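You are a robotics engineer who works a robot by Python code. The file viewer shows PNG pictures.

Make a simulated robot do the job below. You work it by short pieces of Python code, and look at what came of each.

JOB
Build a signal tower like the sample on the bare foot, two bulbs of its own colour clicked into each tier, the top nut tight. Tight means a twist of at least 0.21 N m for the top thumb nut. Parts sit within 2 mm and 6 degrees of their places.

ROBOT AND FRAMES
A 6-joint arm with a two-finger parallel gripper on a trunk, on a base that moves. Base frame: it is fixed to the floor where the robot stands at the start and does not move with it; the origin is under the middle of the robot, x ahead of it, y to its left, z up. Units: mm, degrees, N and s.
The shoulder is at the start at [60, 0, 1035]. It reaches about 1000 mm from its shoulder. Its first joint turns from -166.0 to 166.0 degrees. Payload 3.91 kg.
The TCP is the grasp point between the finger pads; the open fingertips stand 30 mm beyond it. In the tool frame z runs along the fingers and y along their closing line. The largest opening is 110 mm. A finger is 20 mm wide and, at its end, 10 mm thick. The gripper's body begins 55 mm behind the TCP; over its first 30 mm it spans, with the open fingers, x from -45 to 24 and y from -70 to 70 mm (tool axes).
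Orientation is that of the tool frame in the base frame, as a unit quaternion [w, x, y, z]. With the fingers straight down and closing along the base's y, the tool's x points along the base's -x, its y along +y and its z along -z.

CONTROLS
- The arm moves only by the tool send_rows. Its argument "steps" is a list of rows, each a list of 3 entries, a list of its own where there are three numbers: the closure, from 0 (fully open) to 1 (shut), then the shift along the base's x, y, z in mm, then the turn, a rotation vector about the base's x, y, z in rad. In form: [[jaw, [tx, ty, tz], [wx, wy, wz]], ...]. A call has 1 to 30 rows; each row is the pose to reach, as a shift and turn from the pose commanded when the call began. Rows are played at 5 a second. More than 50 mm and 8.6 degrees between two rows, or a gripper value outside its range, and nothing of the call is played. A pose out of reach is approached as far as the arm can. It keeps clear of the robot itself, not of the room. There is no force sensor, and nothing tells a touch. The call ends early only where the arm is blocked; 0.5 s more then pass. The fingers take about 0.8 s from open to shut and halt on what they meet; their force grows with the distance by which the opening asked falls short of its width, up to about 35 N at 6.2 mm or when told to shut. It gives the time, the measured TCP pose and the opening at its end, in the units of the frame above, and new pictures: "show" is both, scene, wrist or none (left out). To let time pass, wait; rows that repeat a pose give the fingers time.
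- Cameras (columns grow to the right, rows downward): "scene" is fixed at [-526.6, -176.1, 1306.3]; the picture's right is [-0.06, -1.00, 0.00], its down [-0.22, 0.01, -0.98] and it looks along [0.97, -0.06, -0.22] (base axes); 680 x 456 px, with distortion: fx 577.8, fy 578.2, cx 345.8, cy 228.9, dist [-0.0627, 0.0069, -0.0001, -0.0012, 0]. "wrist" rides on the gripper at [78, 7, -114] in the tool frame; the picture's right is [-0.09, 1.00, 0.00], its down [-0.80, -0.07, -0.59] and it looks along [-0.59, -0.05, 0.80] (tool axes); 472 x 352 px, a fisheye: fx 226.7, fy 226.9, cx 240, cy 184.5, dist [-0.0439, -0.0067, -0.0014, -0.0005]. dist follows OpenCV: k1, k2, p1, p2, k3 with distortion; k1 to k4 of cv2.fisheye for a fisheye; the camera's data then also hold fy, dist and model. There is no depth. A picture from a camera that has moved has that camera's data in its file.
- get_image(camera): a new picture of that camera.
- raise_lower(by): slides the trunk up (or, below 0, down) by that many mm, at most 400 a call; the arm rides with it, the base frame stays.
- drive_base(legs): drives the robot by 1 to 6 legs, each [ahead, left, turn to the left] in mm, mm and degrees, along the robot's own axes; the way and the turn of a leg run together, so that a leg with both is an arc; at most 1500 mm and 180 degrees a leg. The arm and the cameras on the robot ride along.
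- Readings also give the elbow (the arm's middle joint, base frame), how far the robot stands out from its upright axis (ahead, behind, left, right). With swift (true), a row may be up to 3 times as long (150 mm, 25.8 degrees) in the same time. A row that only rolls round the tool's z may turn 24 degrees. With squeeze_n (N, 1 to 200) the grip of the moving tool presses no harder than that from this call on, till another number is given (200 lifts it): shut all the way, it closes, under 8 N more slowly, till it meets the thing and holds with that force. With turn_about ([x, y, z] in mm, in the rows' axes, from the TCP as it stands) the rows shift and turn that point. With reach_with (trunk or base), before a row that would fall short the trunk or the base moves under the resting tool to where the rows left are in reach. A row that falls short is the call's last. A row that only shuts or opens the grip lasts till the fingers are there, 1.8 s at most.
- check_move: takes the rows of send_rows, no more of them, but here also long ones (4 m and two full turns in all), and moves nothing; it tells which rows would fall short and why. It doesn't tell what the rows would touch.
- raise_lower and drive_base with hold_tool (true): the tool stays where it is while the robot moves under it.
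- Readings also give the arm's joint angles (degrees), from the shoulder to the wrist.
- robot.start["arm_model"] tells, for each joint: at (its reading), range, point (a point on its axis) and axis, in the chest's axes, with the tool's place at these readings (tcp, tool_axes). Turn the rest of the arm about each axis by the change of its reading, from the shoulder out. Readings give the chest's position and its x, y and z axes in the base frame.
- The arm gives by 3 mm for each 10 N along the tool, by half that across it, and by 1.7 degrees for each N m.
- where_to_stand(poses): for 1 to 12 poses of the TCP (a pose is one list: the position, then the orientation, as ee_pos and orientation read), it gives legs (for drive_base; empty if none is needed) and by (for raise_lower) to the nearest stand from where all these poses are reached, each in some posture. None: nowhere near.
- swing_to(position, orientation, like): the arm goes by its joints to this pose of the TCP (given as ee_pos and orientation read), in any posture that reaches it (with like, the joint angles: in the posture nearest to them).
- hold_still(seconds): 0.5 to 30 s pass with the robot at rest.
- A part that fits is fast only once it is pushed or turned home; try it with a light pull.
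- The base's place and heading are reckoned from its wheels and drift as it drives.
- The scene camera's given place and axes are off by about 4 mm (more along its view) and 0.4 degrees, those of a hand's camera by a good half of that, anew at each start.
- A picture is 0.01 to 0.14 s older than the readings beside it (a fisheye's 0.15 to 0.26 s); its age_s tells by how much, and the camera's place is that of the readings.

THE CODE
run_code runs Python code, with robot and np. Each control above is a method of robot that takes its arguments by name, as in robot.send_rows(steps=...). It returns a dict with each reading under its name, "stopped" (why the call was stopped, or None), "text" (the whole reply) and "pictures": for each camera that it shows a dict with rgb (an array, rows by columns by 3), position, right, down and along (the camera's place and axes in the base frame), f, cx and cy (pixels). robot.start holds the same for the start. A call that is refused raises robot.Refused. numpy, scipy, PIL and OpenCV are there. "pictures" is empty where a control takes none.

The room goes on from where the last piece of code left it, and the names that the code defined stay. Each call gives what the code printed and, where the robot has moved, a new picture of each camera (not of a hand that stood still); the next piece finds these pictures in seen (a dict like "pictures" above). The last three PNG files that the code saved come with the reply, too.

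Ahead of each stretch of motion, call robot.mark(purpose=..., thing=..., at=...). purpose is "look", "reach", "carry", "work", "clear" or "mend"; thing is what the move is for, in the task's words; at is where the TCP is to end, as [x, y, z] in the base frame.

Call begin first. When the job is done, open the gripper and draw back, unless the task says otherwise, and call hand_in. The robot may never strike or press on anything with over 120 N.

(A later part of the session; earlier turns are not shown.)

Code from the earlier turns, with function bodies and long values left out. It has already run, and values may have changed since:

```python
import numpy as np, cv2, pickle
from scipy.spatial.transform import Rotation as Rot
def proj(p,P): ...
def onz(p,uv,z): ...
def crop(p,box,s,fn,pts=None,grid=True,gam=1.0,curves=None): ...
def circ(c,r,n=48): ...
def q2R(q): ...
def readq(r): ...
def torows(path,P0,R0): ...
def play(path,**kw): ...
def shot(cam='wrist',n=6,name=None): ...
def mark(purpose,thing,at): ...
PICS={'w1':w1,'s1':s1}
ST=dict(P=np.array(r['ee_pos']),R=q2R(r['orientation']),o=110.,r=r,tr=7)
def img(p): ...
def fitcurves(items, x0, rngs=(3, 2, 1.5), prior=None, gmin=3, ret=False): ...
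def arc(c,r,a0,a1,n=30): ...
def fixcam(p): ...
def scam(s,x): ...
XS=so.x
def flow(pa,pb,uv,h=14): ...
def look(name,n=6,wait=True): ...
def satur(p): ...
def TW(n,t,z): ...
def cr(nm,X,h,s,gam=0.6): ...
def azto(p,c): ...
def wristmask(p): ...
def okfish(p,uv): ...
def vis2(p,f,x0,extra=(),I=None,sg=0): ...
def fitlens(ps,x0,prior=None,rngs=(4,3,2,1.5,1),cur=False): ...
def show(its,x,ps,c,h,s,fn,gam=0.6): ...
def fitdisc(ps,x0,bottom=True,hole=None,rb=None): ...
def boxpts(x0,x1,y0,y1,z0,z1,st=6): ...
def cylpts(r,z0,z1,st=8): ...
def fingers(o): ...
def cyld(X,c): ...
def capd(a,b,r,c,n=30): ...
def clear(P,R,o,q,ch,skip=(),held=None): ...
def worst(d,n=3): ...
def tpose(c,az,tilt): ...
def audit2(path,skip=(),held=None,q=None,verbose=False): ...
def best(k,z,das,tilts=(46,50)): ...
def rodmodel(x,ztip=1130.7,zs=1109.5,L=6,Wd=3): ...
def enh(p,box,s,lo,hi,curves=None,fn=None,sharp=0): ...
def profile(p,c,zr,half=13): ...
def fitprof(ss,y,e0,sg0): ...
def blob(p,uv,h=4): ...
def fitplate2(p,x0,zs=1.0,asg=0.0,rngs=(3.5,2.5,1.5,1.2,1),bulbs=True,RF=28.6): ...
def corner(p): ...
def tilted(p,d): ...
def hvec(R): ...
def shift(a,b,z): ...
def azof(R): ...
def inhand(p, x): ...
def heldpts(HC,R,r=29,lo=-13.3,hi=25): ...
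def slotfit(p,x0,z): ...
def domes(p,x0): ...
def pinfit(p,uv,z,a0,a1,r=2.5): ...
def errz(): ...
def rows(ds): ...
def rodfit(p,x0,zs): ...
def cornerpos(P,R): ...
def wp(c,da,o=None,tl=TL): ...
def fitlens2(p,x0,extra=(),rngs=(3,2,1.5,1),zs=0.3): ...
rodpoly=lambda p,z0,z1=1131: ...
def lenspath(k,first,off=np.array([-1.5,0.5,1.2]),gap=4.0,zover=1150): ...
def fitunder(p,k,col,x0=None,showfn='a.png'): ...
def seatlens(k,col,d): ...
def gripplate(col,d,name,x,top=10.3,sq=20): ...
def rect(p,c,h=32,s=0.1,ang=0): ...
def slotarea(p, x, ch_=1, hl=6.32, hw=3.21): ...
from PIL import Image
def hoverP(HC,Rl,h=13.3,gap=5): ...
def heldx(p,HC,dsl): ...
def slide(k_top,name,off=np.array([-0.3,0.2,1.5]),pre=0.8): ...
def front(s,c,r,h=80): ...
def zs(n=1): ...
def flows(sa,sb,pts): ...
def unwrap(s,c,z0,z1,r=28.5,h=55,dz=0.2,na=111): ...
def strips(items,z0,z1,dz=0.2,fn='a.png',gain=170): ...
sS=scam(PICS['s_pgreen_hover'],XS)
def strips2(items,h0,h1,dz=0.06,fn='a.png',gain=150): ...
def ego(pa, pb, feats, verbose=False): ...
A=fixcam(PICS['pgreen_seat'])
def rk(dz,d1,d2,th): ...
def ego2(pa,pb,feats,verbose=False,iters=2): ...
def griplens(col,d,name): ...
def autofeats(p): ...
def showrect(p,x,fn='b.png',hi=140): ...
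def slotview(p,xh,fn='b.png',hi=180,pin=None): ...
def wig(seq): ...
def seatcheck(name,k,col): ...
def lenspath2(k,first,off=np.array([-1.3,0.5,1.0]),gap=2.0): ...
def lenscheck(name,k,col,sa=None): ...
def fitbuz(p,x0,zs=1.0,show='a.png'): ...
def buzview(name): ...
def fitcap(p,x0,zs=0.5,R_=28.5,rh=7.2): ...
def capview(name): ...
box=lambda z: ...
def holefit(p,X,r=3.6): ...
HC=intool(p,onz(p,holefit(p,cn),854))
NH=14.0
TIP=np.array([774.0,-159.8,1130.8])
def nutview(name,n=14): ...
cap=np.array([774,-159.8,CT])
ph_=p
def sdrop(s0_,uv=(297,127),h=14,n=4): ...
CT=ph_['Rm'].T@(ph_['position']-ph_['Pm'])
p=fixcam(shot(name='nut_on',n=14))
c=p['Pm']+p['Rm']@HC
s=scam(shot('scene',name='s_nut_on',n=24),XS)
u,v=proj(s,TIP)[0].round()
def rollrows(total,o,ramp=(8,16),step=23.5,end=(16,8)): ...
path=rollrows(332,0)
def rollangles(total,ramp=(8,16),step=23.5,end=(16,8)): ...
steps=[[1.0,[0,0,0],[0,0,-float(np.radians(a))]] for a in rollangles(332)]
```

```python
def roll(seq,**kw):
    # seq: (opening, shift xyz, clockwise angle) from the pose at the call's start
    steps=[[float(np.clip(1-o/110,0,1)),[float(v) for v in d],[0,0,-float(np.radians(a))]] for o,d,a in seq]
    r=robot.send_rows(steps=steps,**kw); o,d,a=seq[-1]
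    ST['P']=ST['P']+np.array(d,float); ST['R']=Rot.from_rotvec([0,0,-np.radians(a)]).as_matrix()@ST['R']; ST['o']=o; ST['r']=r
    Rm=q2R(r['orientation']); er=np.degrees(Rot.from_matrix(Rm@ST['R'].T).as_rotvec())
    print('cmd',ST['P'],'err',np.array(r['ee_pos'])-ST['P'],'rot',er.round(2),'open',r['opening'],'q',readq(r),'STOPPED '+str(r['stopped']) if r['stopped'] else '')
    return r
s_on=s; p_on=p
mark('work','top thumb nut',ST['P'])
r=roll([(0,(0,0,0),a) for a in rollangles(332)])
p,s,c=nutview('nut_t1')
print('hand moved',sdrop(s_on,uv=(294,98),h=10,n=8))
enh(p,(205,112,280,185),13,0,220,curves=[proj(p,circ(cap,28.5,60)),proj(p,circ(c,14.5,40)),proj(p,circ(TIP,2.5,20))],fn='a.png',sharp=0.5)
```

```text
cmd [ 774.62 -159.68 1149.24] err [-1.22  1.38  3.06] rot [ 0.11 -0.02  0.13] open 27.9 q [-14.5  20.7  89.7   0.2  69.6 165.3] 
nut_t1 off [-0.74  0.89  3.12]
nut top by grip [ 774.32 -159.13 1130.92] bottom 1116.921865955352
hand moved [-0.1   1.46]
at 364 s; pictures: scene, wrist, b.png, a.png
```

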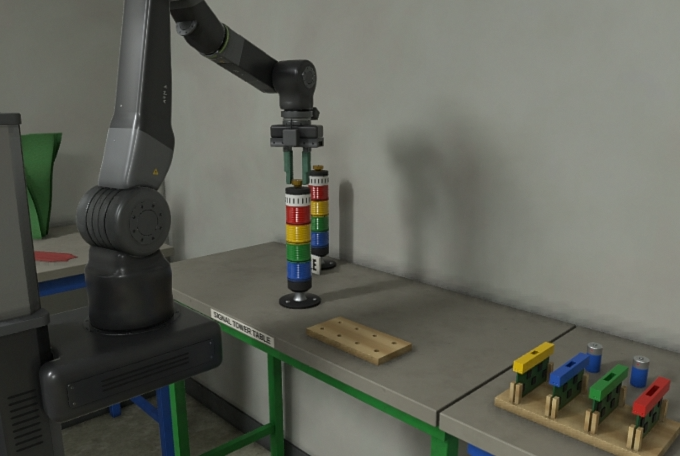

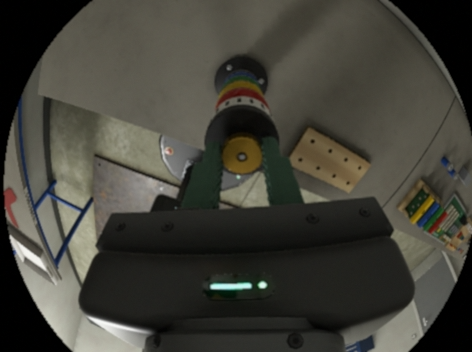

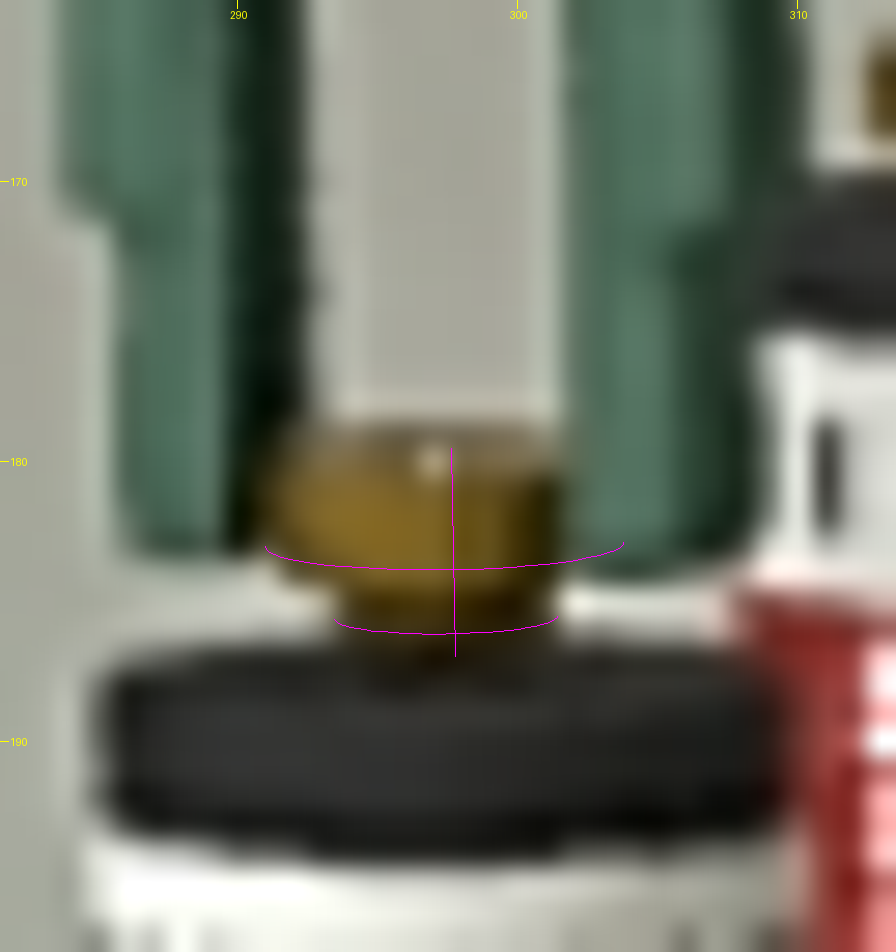

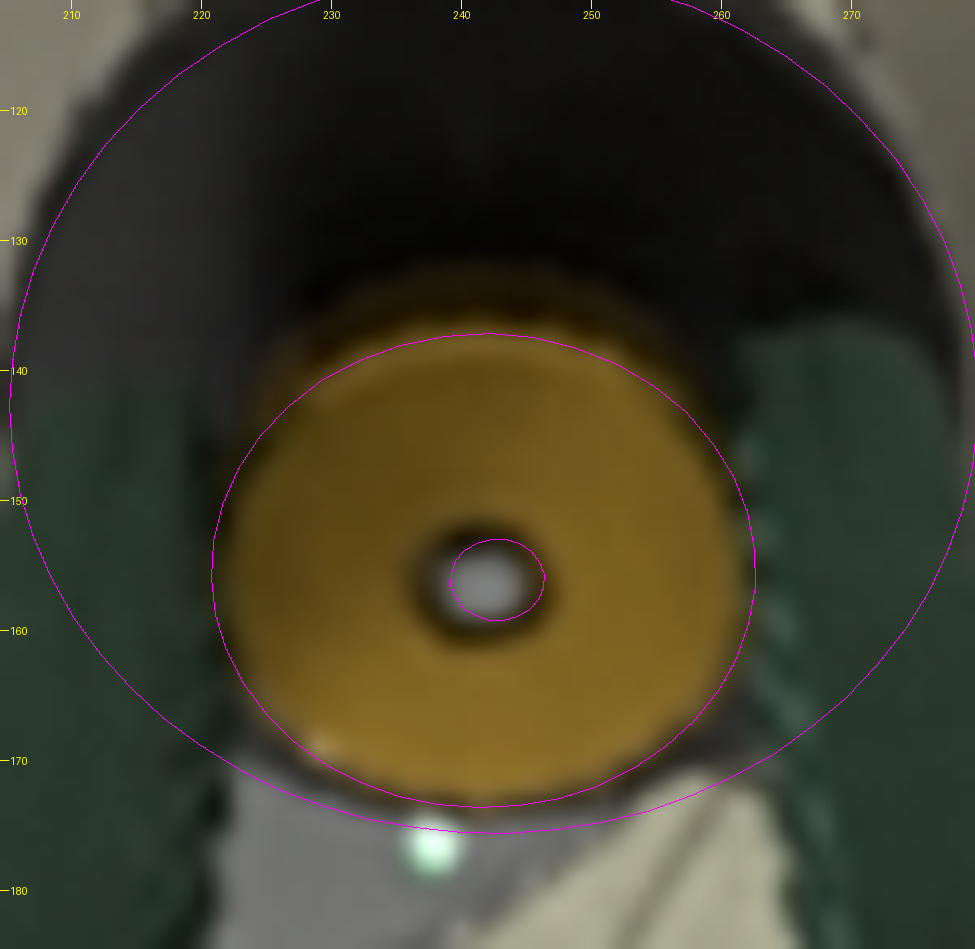

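```python
s_t1=s; p_t1=p
for uv,h in [((295,72),11),((283,70),10),((300,88),8),((262,55),12)]: print(uv,flow(s_on,s_t1,uv,h=h)*2.2)
def pinhole(p):
    L=img(p).astype(float); G=L[...,2]-0.35*L[...,0]   # grey pin against brass
    u0,v0=242,156; U,V=np.meshgrid(np.arange(u0-6,u0+7),np.arange(v0-6,v0+8)); w=np.clip(G[V,U]-0.5*G[V,U].max(),0,None)
    return np.array([(w*U).sum(),(w*V).sum()])/w.sum()
print(pinhole(p_on),pinhole(p_t1))
strips([(sS,(1078,-216)),(s_on,TIP[:2]),(s_t1,TIP[:2])],1095,1140,dz=0.05,fn='a.png',gain=200)
```

```text
(295, 72) [-0.08  1.6 ]
(283, 70) [-0.    1.43]
(300, 88) [0.12 1.38]
(262, 55) [-0.9   0.68]
[241.59 155.73] [241.64 156.62]
at 364 s; pictures: a.png
```

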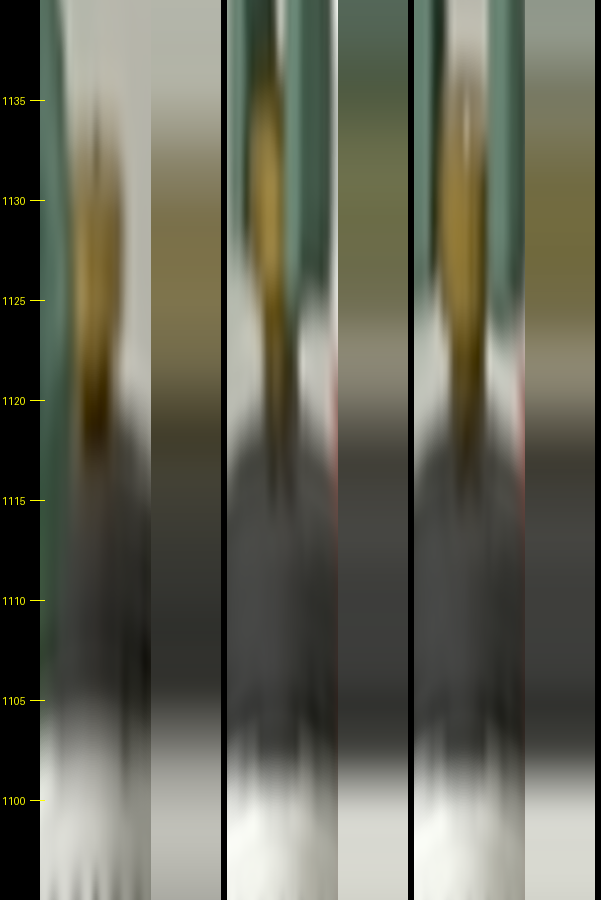

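```python
def rewind(total,dz=0,dxy=(0,0),sq=14):
    d=(dxy[0],dxy[1],dz); A_=rollangles(-total,ramp=(12,),end=(12,))
    seq=[(40,(0,0,0),0)]+([(40,d,0)] if np.abs(d).max()>0 else [])+[(40 if i<len(A_)-3 else 36,d,a) for i,a in enumerate(A_)]+[(0,d,A_[-1])]
    return roll(seq,squeeze_n=sq)
mark('work','top thumb nut',ST['P'])
rewind(332,sq=14)
p,s,c=nutview('nut_g2',n=8); s_g2=s; p_g2=p; print(pinhole(p),holefit(p,c))
assert 26.5<ST['r']['opening']<30
r=roll([(0,(0,0,0),a) for a in rollangles(332)])
p,s,c=nutview('nut_t2'); s_t2=s; p_t2=p
print('hand',flow(s_g2,s,(295,72),h=11)*2.2,flow(s_g2,s,(283,70),h=10)*2.2,'pin',pinhole(p))
enh(p,(205,112,280,185),13,0,220,curves=[proj(p,circ(cap,28.5,60)),proj(p,circ(c,14.5,40))],fn='a.png',sharp=0.5)
```

```text
cmd [ 774.62 -159.68 1149.24] err [-1.02  0.18  0.86] rot [0.25 0.27 0.07] open 28.5 q [ -14.7   20.9   89.8    0.    69.6 -166.6] 
nut_g2 off [-1.3  -0.09  0.94]
nut top by grip [ 773.39 -160.22 1128.74] bottom 1114.7356277964266
[241.69 158.75] [241.18 156.39]
cmd [ 774.62 -159.68 1149.24] err [-1.32  0.68 -0.64] rot [ 0.    0.   -0.43] open 28.3 q [-14.6  20.8  90.1   0.   69.1 165.8] 
nut_t2 off [-1.47  0.26 -0.95]
nut top by grip [ 773.56 -159.79 1126.85] bottom 1112.8458067810889
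hand [-0.66  0.78] [-0.3   0.63] pin [241.48 159.02]
at 374 s; pictures: scene, wrist, b.png, a.png
```

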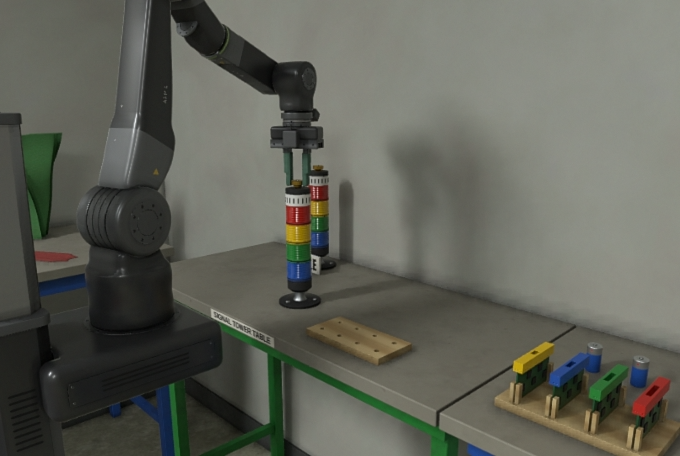

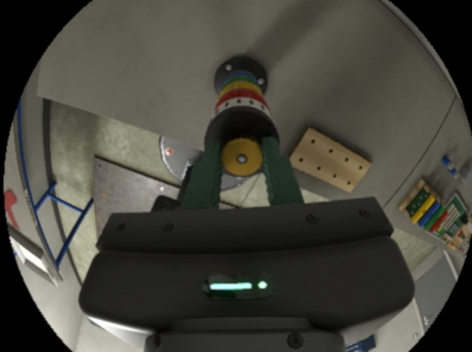

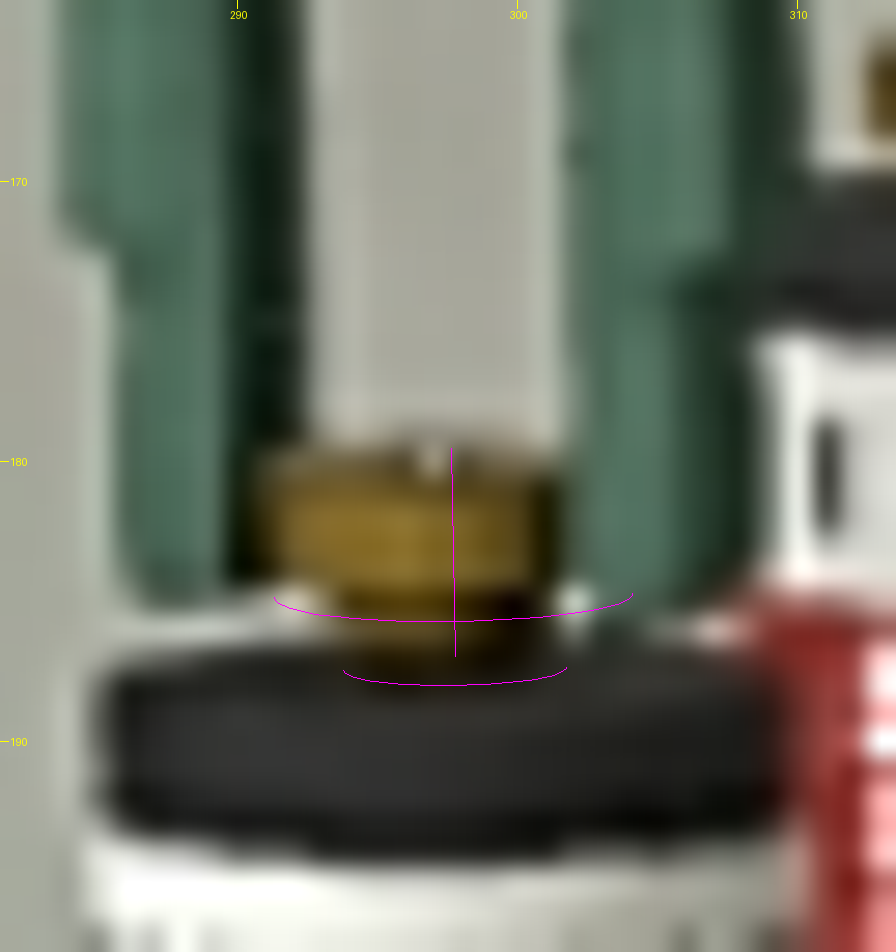

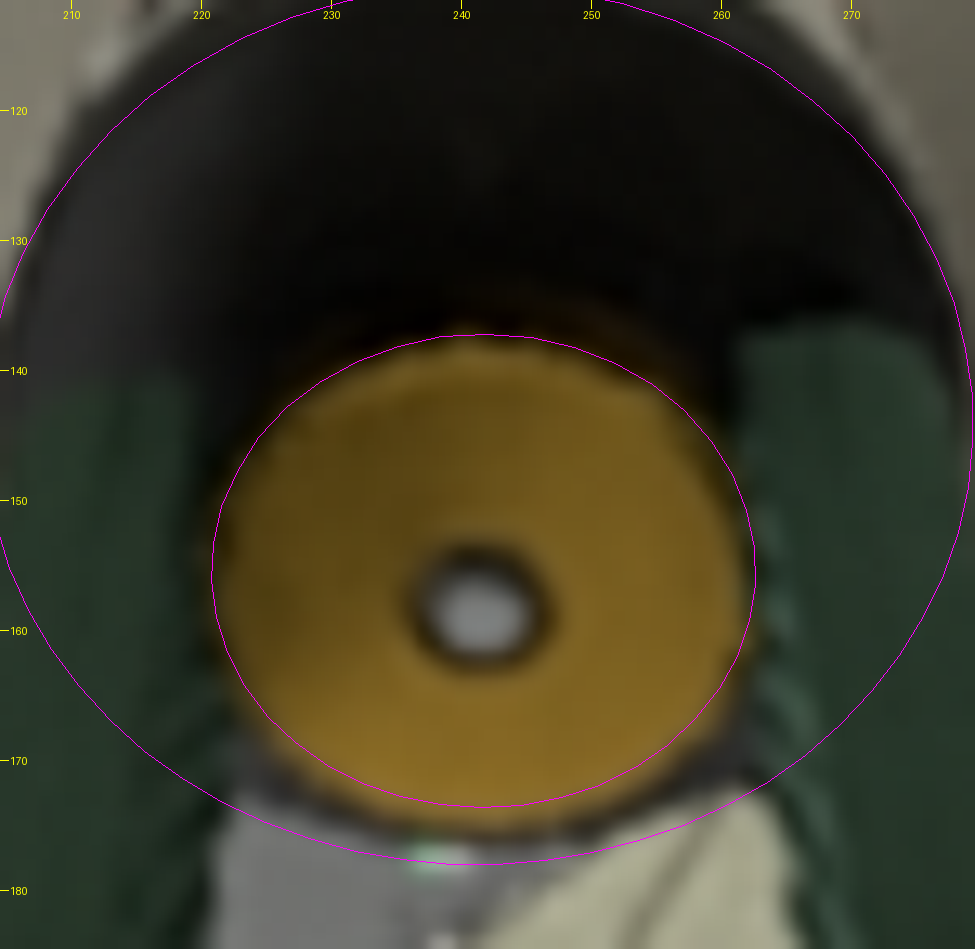

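```python
def nutrel(p):
    # nut's top face (outer rear edge and hole) against the pin tip, in the picture
    I=img(p).astype(float); Y=I[...,0]-I[...,2]
    c0=onz(p,(241.5,157),1129.5)
    f1=lambda y:arc([y[0],y[1],1129.5],y[2],0,355,36)
    y,rms=fitcurves([(p,Y,f1,0)],np.r_[c0[:2],3.7],rngs=(1.5,1,1))
    h=proj(p,[y[0],y[1],1129.5])[0]; pn=pinhole(p); return h.round(2),y[2].round(2),pn.round(2),(pn-h).round(2)
for k in ['nut_on','nut_t1','nut_g2','nut_t2']:
    q=PICS[k]; q=q if 'Pm' in q else fixcam(q); print(k,nutrel(q))
for nm,s_ in [('t1',s_t1),('t2',s_t2)]:
    I=img(s_).astype(float); print(nm); print(np.round(I[176:190,294:301,0].mean(1))); print(np.round((I[176:190,294:301,0]-I[176:190,294:301,2]).mean(1))); print(np.round(I[176:190,291:293,:].mean((1,2))))
print(flow(s_t1,s_t2,(296,182),h=4)*2.25)
ims=[]
for s_,c_ in [(s_t1,TIP[:2]),(s_t2,TIP[:2]),(sS,(1078,-216))]:
    zc=1112.9 if c_[0]<1000 else 1114.7
    g=np.arange(-32,32,0.15); Z=np.arange(zc+26,zc-14,-0.15); rt=s_['right']*[1,1,0]; rt/=np.linalg.norm(rt)
    X=np.r_[c_,0]+g[None,:,None]*rt+Z[:,None,None]*np.array([0,0,1.]); uv=proj(s_,X.reshape(-1,3)).astype(np.float32).reshape(len(Z),len(g),2)
    W=cv2.remap(img(s_).astype(np.float32),uv[...,0],uv[...,1],cv2.INTER_CUBIC); W=(255*np.clip(W/190,0,1)).astype(np.uint8).copy()
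    for dz in (0,6,14): cv2.line(W,(0,int((26-dz)/0.15)),(60,int((26-dz)/0.15)),(255,0,255),1); cv2.line(W,(150,int((26-dz)/0.15)),(165,int((26-dz)/0.15)),(255,0,255),1)
    ims.append(W[:266])
Image.fromarray(np.hstack(ims)).save('a.png')
```

```text
nut_on (array([241.59, 156.07]), np.float64(3.44), array([241.59, 155.73]), array([ 0.  , -0.34]))
nut_t1 (array([241.42, 156.48]), np.float64(3.28), array([241.64, 156.62]), array([0.21, 0.14]))
nut_g2 (array([241.72, 158.57]), np.float64(3.5), array([241.69, 158.75]), array([-0.02,  0.19]))
nut_t2 (array([241.39, 158.23]), np.float64(3.5), array([241.48, 159.02]), array([0.09, 0.79]))
t1
[132. 134. 136.  98.  97.  88.  87.  84.  76.  53.  45.  32.  31.  40.]
[ 9. 10. 15. 25. 39. 53. 61. 61. 53. 41. 27. 15.  7.  4.]
[ 34.  29.  26.  36.  41.  47.  47.  57.  98. 140. 113.  46.  35.  41.]
t2
[132. 133. 135. 117.  89.  79.  90.  89.  85.  53.  53.  31.  29.  38.]
[ 9.  9. 11. 17. 30. 46. 59. 62. 56. 44. 33. 21. 11.  5.]
[ 34.  35.  34.  33.  54.  49.  49.  48.  52. 114. 106.  42.  32.  39.]
[-0.38  0.52]
at 374 s; pictures: a.png
```

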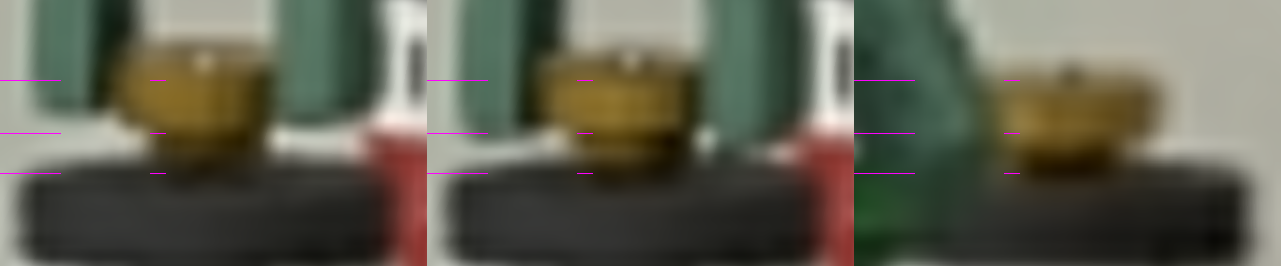

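```python
def rewind(total,dz=0,dxy=(0,0),sq=14):
    d=(dxy[0],dxy[1],dz); A_=rollangles(-total,ramp=(8,18),end=(14,))
    seq=[(38,(0,0,0),0)]+[(38 if i<len(A_)-2 else 35,d,a) for i,a in enumerate(A_)]+[(0,d,A_[-1])]
    return roll(seq,squeeze_n=sq)
def stroke(total=334): return roll([(0,(0,0,0),a) for a in rollangles(total,ramp=(10,19),end=(18,9))])
def nutstate(name):
    p,s,c=nutview(name); print('pin in hole',nutrel(p))
    ims=[]
    for s_,c_ in [(s_t2,TIP[:2]),(s,TIP[:2]),(sS,(1078,-216))]:
        zc=1112.9 if c_[0]<1000 else 1114.7
        g=np.arange(-32,32,0.15); Z=np.arange(zc+26,zc-14,-0.15); rt=s_['right']*[1,1,0]; rt/=np.linalg.norm(rt)
        X=np.r_[c_,0]+g[None,:,None]*rt+Z[:,None,None]*np.array([0,0,1.]); uv=proj(s_,X.reshape(-1,3)).astype(np.float32).reshape(len(Z),len(g),2)
        W=cv2.remap(img(s_).astype(np.float32),uv[...,0],uv[...,1],cv2.INTER_CUBIC); W=(255*np.clip(W/190,0,1)).astype(np.uint8).copy()
        for dz in (0,6,14): cv2.line(W,(0,int((26-dz)/0.15)),(60,int((26-dz)/0.15)),(255,0,255),1); cv2.line(W,(150,int((26-dz)/0.15)),(165,int((26-dz)/0.15)),(255,0,255),1)
        ims.append(W[:266])
    Image.fromarray(np.hstack(ims)).save('a.png'); return p,s
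mark('work','top thumb nut',ST['P']+[-0.2,0,-0.6])
rewind(333,dz=-0.6); assert 26.5<ST['r']['opening']<30
r=stroke(334); assert not r['stopped']
er=np.degrees(Rot.from_matrix(q2R(r['orientation'])@ST['R'].T).as_rotvec())[2]
if er<0.35:
    rewind(334,dz=-0.8); assert 26.5<ST['r']['opening']<30
    r=stroke(334)
p_t4,s_t4=nutstate('nut_t4')
```

```text
cmd [ 774.62 -159.68 1148.64] err [-0.52  0.58  0.96] rot [ 0.    0.   -0.01] open 28.6 q [ -14.6   20.7   90.     0.    69.3 -167.5] 
cmd [ 774.62 -159.68 1148.64] err [-0.82 -0.42 -0.84] rot [0.  0.  0.1] open 28.5 q [-14.6  20.8  90.    0.   69.2 166.4] 
cmd [ 774.62 -159.68 1147.84] err [-0.52 -0.32 -0.54] rot [ 0.05  0.1  -0.05] open 28.6 q [ -14.7   20.8   90.     0.    69.1 -167.5] 
cmd [ 774.62 -159.68 1147.84] err [ 0.28  0.38 -0.04] rot [-0.13 -0.09 -0.15] open 28.6 q [-14.8  20.8  90.2  -0.1  68.9 166.8] 
nut_t4 off [-0.64  0.05 -0.2 ]
nut top by grip [ 774.38 -160.06 1126.2 ] bottom 1112.198459996318
pin in hole (array([241.63, 157.91]), np.float64(3.74), array([241.69, 159.55]), array([0.06, 1.64]))
at 392 s; pictures: scene, wrist, b.png, a.png
```

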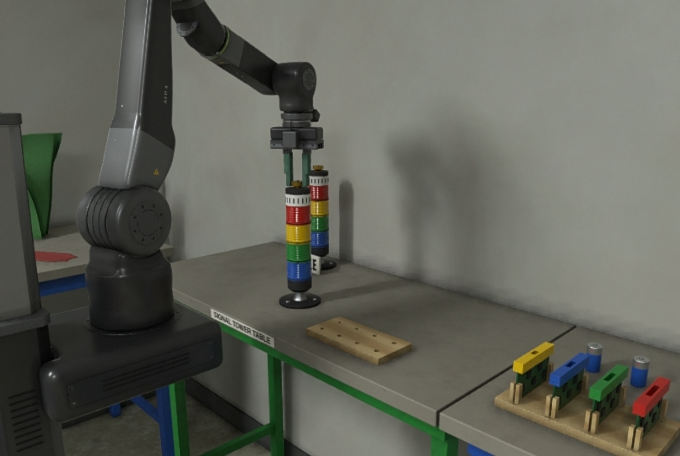

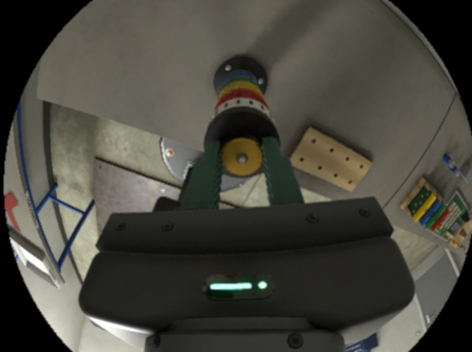

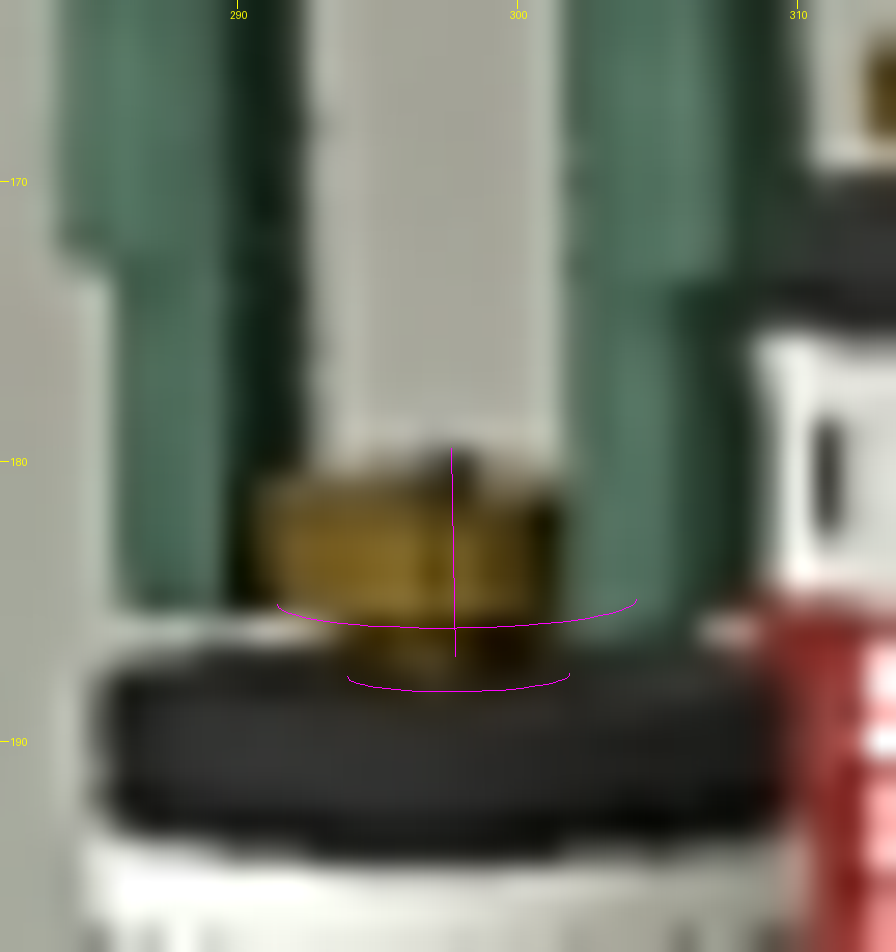

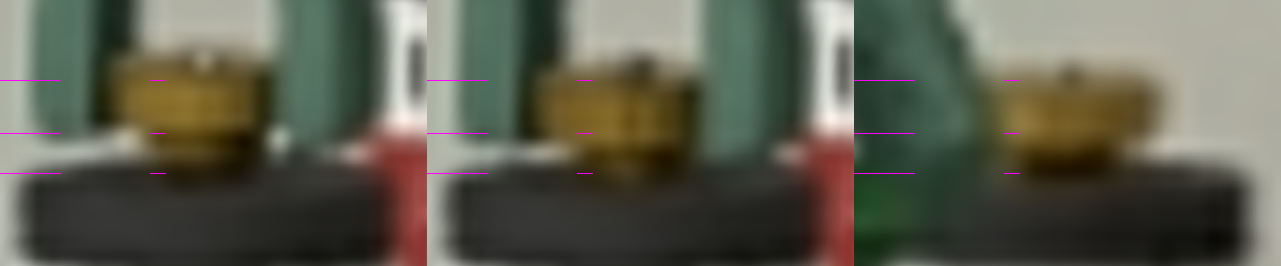

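```python
fT=[((330,160),853,16),((310,140),853,9),((355,175),853,9),((100,175),0,12),((125,185),0,10),((50,185),0,12),((420,205),860,14),((455,168),860,8),((60,95),840,10),((175,152),150,8),((330,195),840,8)]
def yaw(pa_,pb_):
    y,e=ego2(pa_,pb_,fT); return y,e
ref=fixcam(PICS['nut_t1'])
for k in ['nut_t2','nut_t4']:
    q=fixcam(PICS[k]); print(k,yaw(ref,q),'cmd heading',round(azof(np.c_[q['Rm'][:,0],q['Rm'][:,1],q['Rm'][:,0]]),2))
print('cmd az now',np.degrees(np.arctan2(ST['R'][1,0],ST['R'][0,0])),'t1 cmd az',(-49-332+360))
```

```text
nut_t2 (array([-0.17,  0.08, -3.07, -0.09,  0.08, -0.35]), np.float32(1.65)) cmd heading -21.43
nut_t4 (array([-0.27,  0.06, -4.58, -0.19,  0.1 , -1.02]), np.float32(2.36)) cmd heading -21.99
cmd az now -21.999999999999897 t1 cmd az -21
at 392 s; pictures: none, as the robot has not moved
```

```python
roll([(38,(0,0,0),0)])
q=look('nut_t4_open',n=12)
y,e=yaw(p_t4,q); print(y,e,'torque held',-y[5]/1.7)
print('pin in hole',nutrel(q))
s=scam(shot('scene',name='s_nut_t4_open',n=24),XS); u,v=proj(s,TIP)[0].round()
enh(s,(u-16,v-18,u+34,v+18),20,0,200,fn='b.png',sharp=0.5)
```

```text
cmd [ 774.62 -159.68 1147.84] err [-1.02  1.98  1.26] rot [-0.11  0.02 -0.01] open 38.3 q [-14.7  20.8  90.1  -0.1  69.1 166.7] 
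nut_t4_open off [-0.58  1.26  0.97]
[-0.3   0.17  1.13  0.02  0.03  0.  ] 1.94 torque held -0.0
pin in hole (array([241.66, 156.61]), np.float64(3.7), array([241.66, 158.16]), array([0.  , 1.55]))
at 394 s; pictures: scene, wrist, b.png
```

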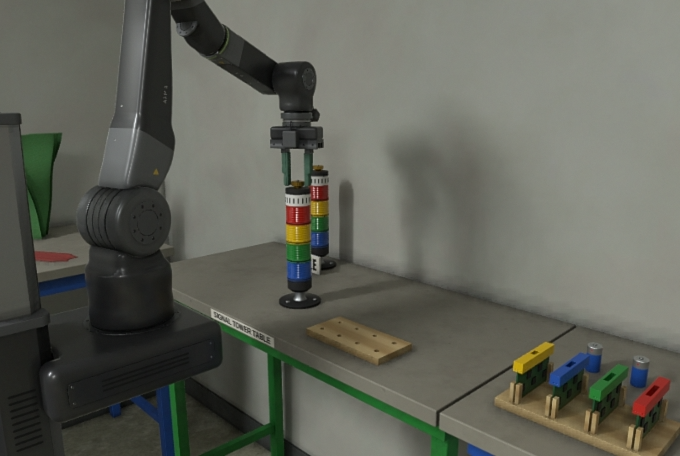

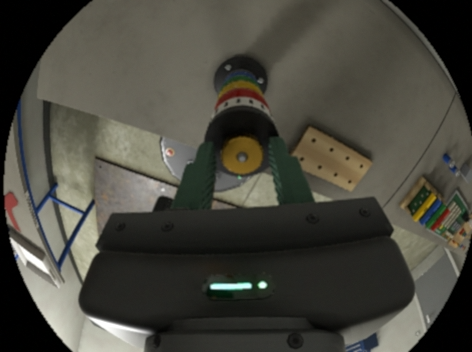

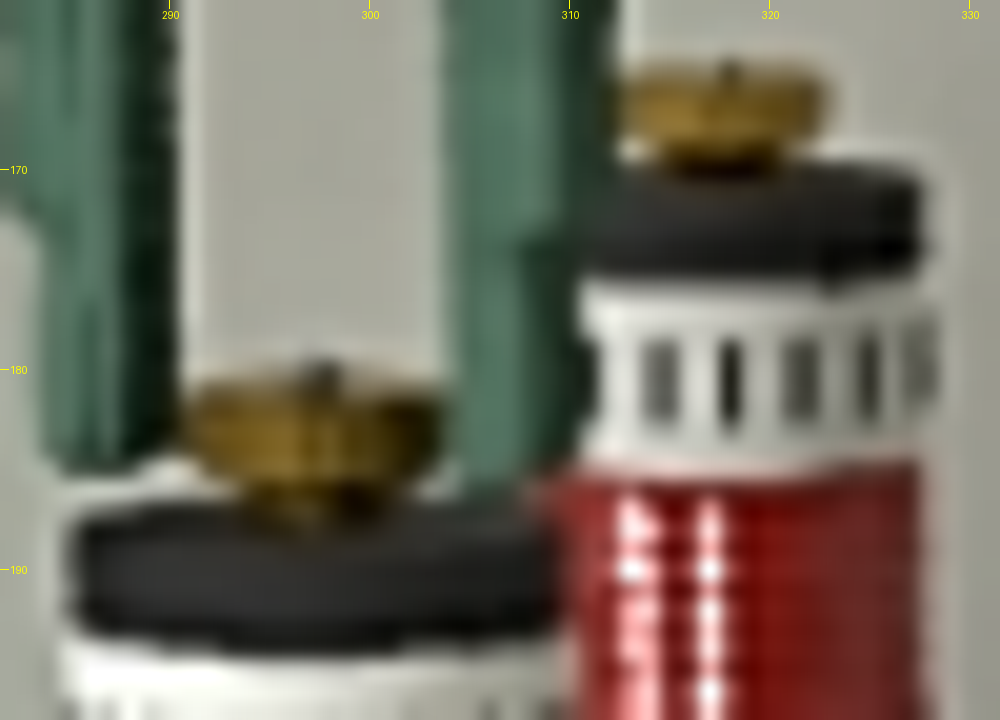

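```python
def rewind2(total,dz=0,sq=14):
    d=(0,0,dz); A_=rollangles(-total,ramp=(8,18),end=(14,))
    return roll([(38 if i<len(A_)-2 else 35,d,a) for i,a in enumerate(A_)]+[(0,d,A_[-1])],squeeze_n=sq)
def yawerr(r): return np.degrees(Rot.from_matrix(q2R(r['orientation'])@ST['R'].T).as_rotvec())[2]
mark('work','top thumb nut',ST['P']+[0,0,-0.8])
rewind2(334,dz=-0.8); assert 26.5<ST['r']['opening']<30
s_g5=scam(shot('scene',n=12),XS); done=0
for k in range(3):
    r=roll([(0,(0,0,0),a) for a in rollangles(111,ramp=(10,19),end=(16,8))]); done+=111
    s=scam(shot('scene',n=12),XS); print(done,'yaw lag',round(yawerr(r),2),'hand down',(flow(s_g5,s,(295,72),h=11)*2.2).round(2),(flow(s_g5,s,(283,70),h=10)*2.2).round(2))
    if yawerr(r)>0.3 or r['stopped']: break
p_t5,s_t5=nutstate('nut_t5')
```

```text
cmd [ 774.62 -159.68 1147.04] err [-0.32  1.98  0.46] rot [0.15 0.06 0.1 ] open 28.4 q [ -14.6   20.9   90.     0.1   69.2 -167.6] 
cmd [ 774.62 -159.68 1147.04] err [-0.62  0.78 -0.54] rot [ 0.18 -0.32 -0.15] open 28.3 q [-14.5  20.8  90.1   0.3  68.8 -56.6] 
111 yaw lag -0.15 hand down [0.12 0.25] [0.37 0.18]
cmd [ 774.62 -159.68 1147.04] err [-0.92  0.38 -0.84] rot [-0.16 -0.16 -0.  ] open 28.3 q [-14.8  20.8  90.3  -0.2  68.6  54.7] 
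222 yaw lag -0.0 hand down [-0.3   0.57] [-1.    0.62]
cmd [ 774.62 -159.68 1147.04] err [-1.62  1.18  1.26] rot [0.25 0.07 0.38] open 28.7 q [-14.6  20.9  90.    0.   69.4 165.1] 
333 yaw lag 0.38 hand down [ 0.17 -0.1 ] [ 0.   -0.08]
nut_t5 off [-1.59  0.88  1.81]
nut top by grip [ 773.32 -159.08 1127.41] bottom 1113.4110536281523
pin in hole (array([241.44, 155.87]), np.float64(3.75), array([241.58, 157.76]), array([0.14, 1.9 ]))
at 404 s; pictures: scene, wrist, b.png, a.png
```

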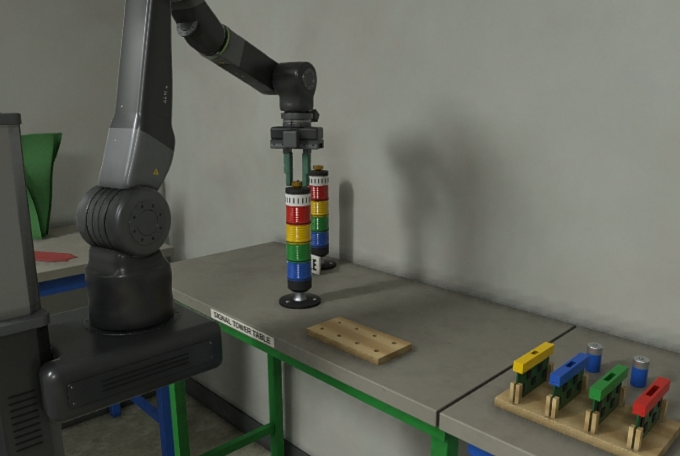

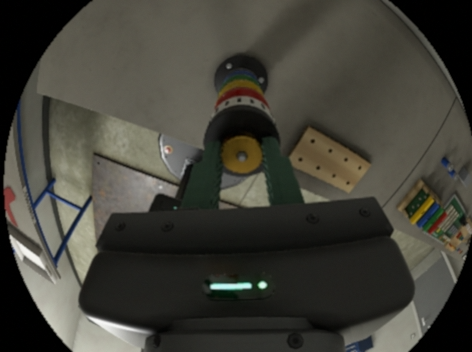

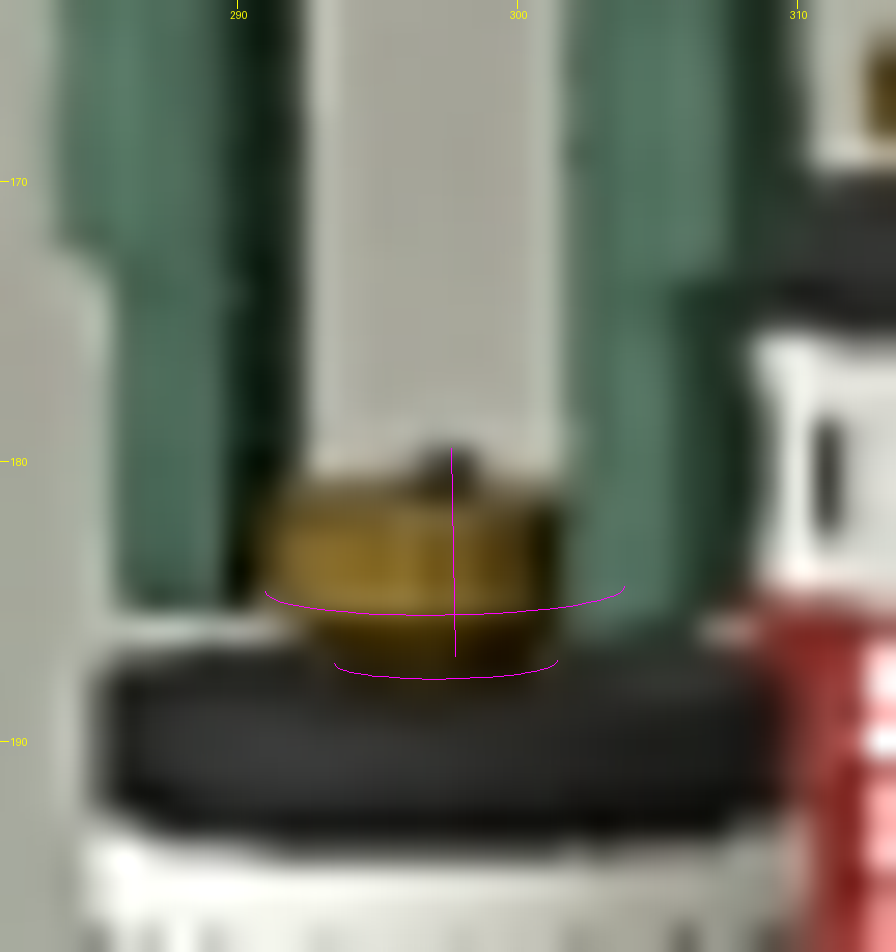

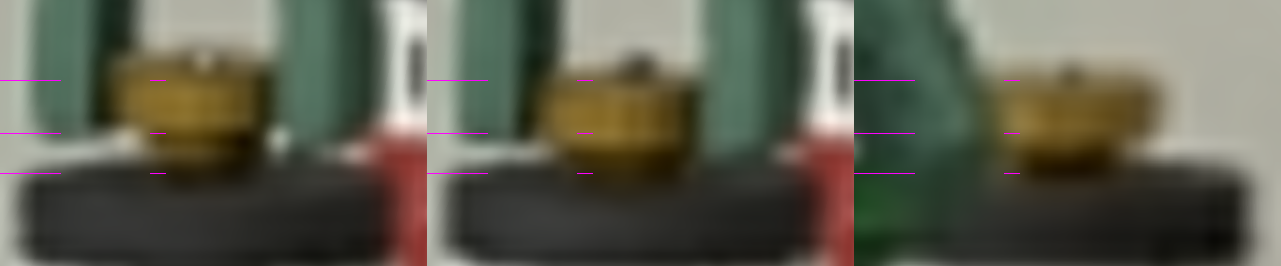

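```python
print('vs free stroke ends',yaw(p_t4,p_t5),'cmd diff',np.degrees(np.arctan2(ST['R'][1,0],ST['R'][0,0]))+22)
roll([(38,(0,0,0),0)])
q=look('nut_t5_open',n=12); q5=q
y,e=yaw(p_t5,q); print(y,e,'torque held',-y[5]/1.7)
print('pin in hole',nutrel(q))
s=scam(shot('scene',name='s_nut_t5_open',n=24),XS); u,v=proj(s,TIP)[0].round()
enh(s,(u-16,v-18,u+34,v+30),20,0,200,fn='b.png',sharp=0.5)
enh(q,(195,100,290,190),11,0,200,fn='a.png',sharp=0.6)
```

```text
vs free stroke ends (array([-1.1 ,  0.37,  0.75,  0.3 ,  0.22,  1.32]), np.float32(2.26)) cmd diff 1.000000000000167
cmd [ 774.62 -159.68 1147.04] err [-1.12 -1.52  1.16] rot [ 0.34 -0.06  0.38] open 38.3 q [-14.4  20.8  90.    0.3  69.1 165. ] 
nut_t5_open off [-1.65 -1.47  1.41]
[ 0.26 -0.88  0.06 -0.01 -0.44 -0.02] 3.38 torque held 0.011764705882352941
pin in hole (array([240.79, 156.52]), np.float64(3.75), array([240.77, 158.25]), array([-0.02,  1.74]))
at 406 s; pictures: scene, wrist, b.png, a.png
```

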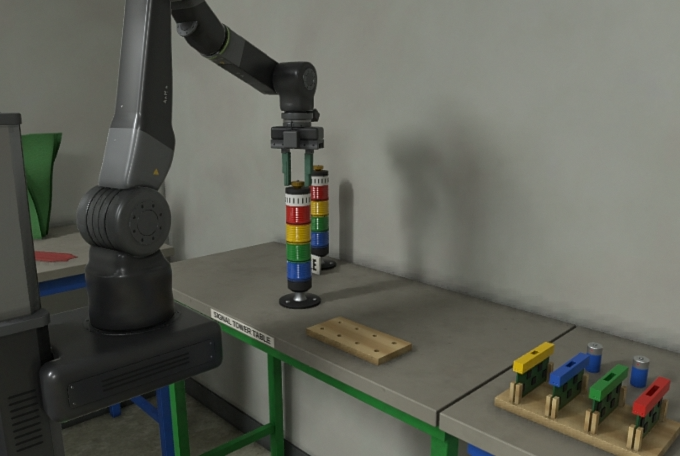

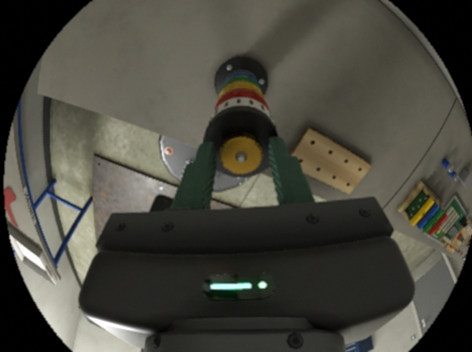

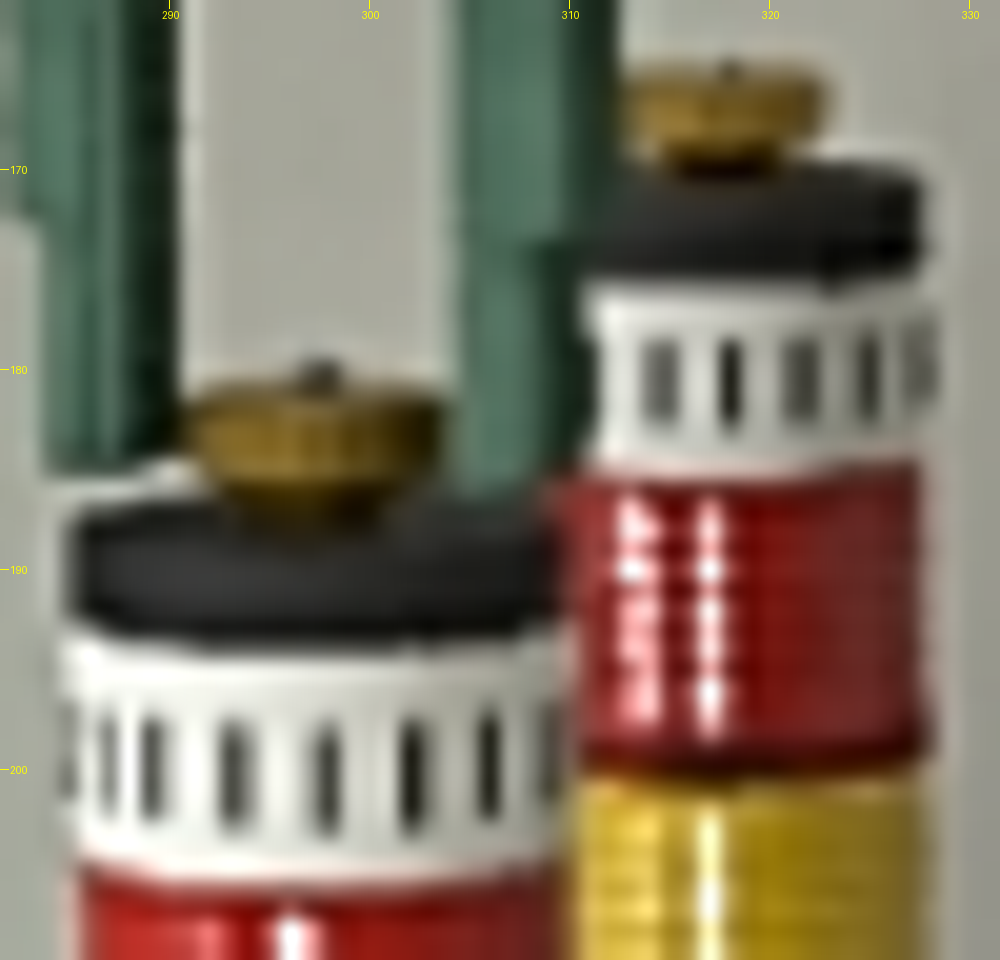

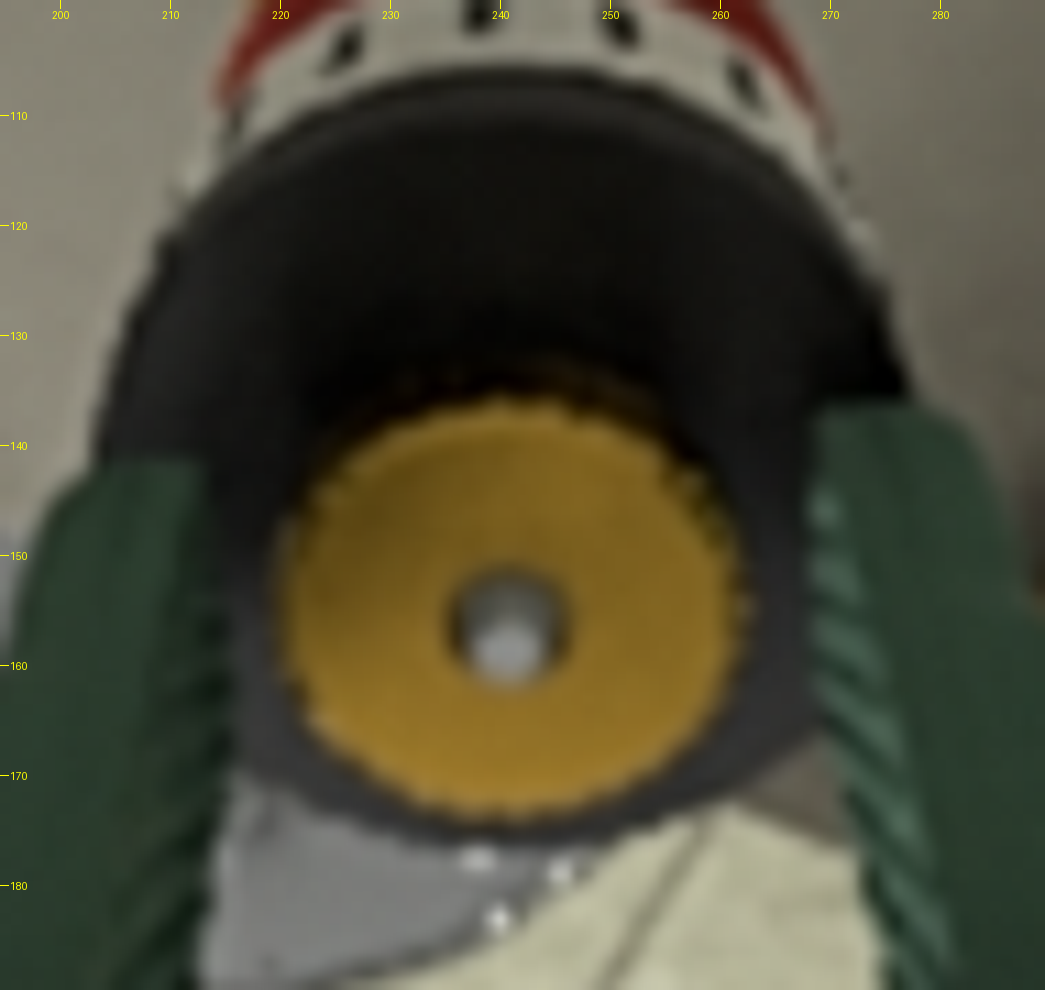

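```python
mark('work','top thumb nut',ST['P'])
roll([(37,(0,0,0),-8),(37,(0,0,0),-26),(35,(0,0,0),-40),(35,(0,0,0),-45),(0,(0,0,0),-45)],squeeze_n=22)
pA=look('nut_g6',n=16)
r=roll([(0,(0,0,0),2),(0,(0,0,0),4)])
pB=look('nut_t6a',n=16)
crop(pA,(0,0,472,352),2,'a.png')
def knurl(p,z=1127.2,r0=13.6,r1=15.0):
    I=img(p).astype(float); Y=I[...,0]-I[...,2]; c0=onz(p,(241.5,156.3),z)
    y,_=fitcurves([(p,Y,lambda y:arc([y[0],y[1],z],y[2],0,355,36),0)],np.r_[c0[:2],3.7],rngs=(1.5,1,1))
    h=np.degrees(np.arctan2(p['Rm'][1,0],p['Rm'][0,0])); A_=np.arange(-180,180,0.5); rr=np.linspace(r0-2,r1+1,23)
    X=np.stack(np.broadcast_arrays(y[0]+rr[:,None]*np.cos(np.radians(h+A_)),y[1]+rr[:,None]*np.sin(np.radians(h+A_)),z),-1)
    uv=proj(p,X.reshape(-1,3)).astype(np.float32).reshape(len(rr),len(A_),2)
    return cv2.remap(I.astype(np.float32),uv[...,0],uv[...,1],cv2.INTER_CUBIC)
K_=[knurl(q_) for q_ in (p_t5,q5,pA,pB)]
W=np.vstack([np.vstack([k,np.zeros((3,720,3))]) for k in K_]); Image.fromarray((255*np.clip(W/170,0,1)**0.7).astype(np.uint8)).resize((1440,len(W)*4),Image.BICUBIC).save('b.png')
```

```text
cmd [ 774.62 -159.68 1147.04] err [-1.02 -1.52  0.66] rot [-0.11 -0.02  0.13] open 27.7 q [-14.6  20.9  90.2  -0.1  68.8 120.4] 
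nut_g6 off [-1.03 -0.38  0.66]
cmd [ 774.62 -159.68 1147.04] err [ 0.18 -0.22  0.66] rot [-0.02  0.11  0.87] open 27.6 q [-14.6  20.9  90.1  -0.2  69.  123.8] 
nut_t6a off [-0.93 -0.65  0.95]
at 409 s; pictures: scene, wrist, a.png, b.png
```

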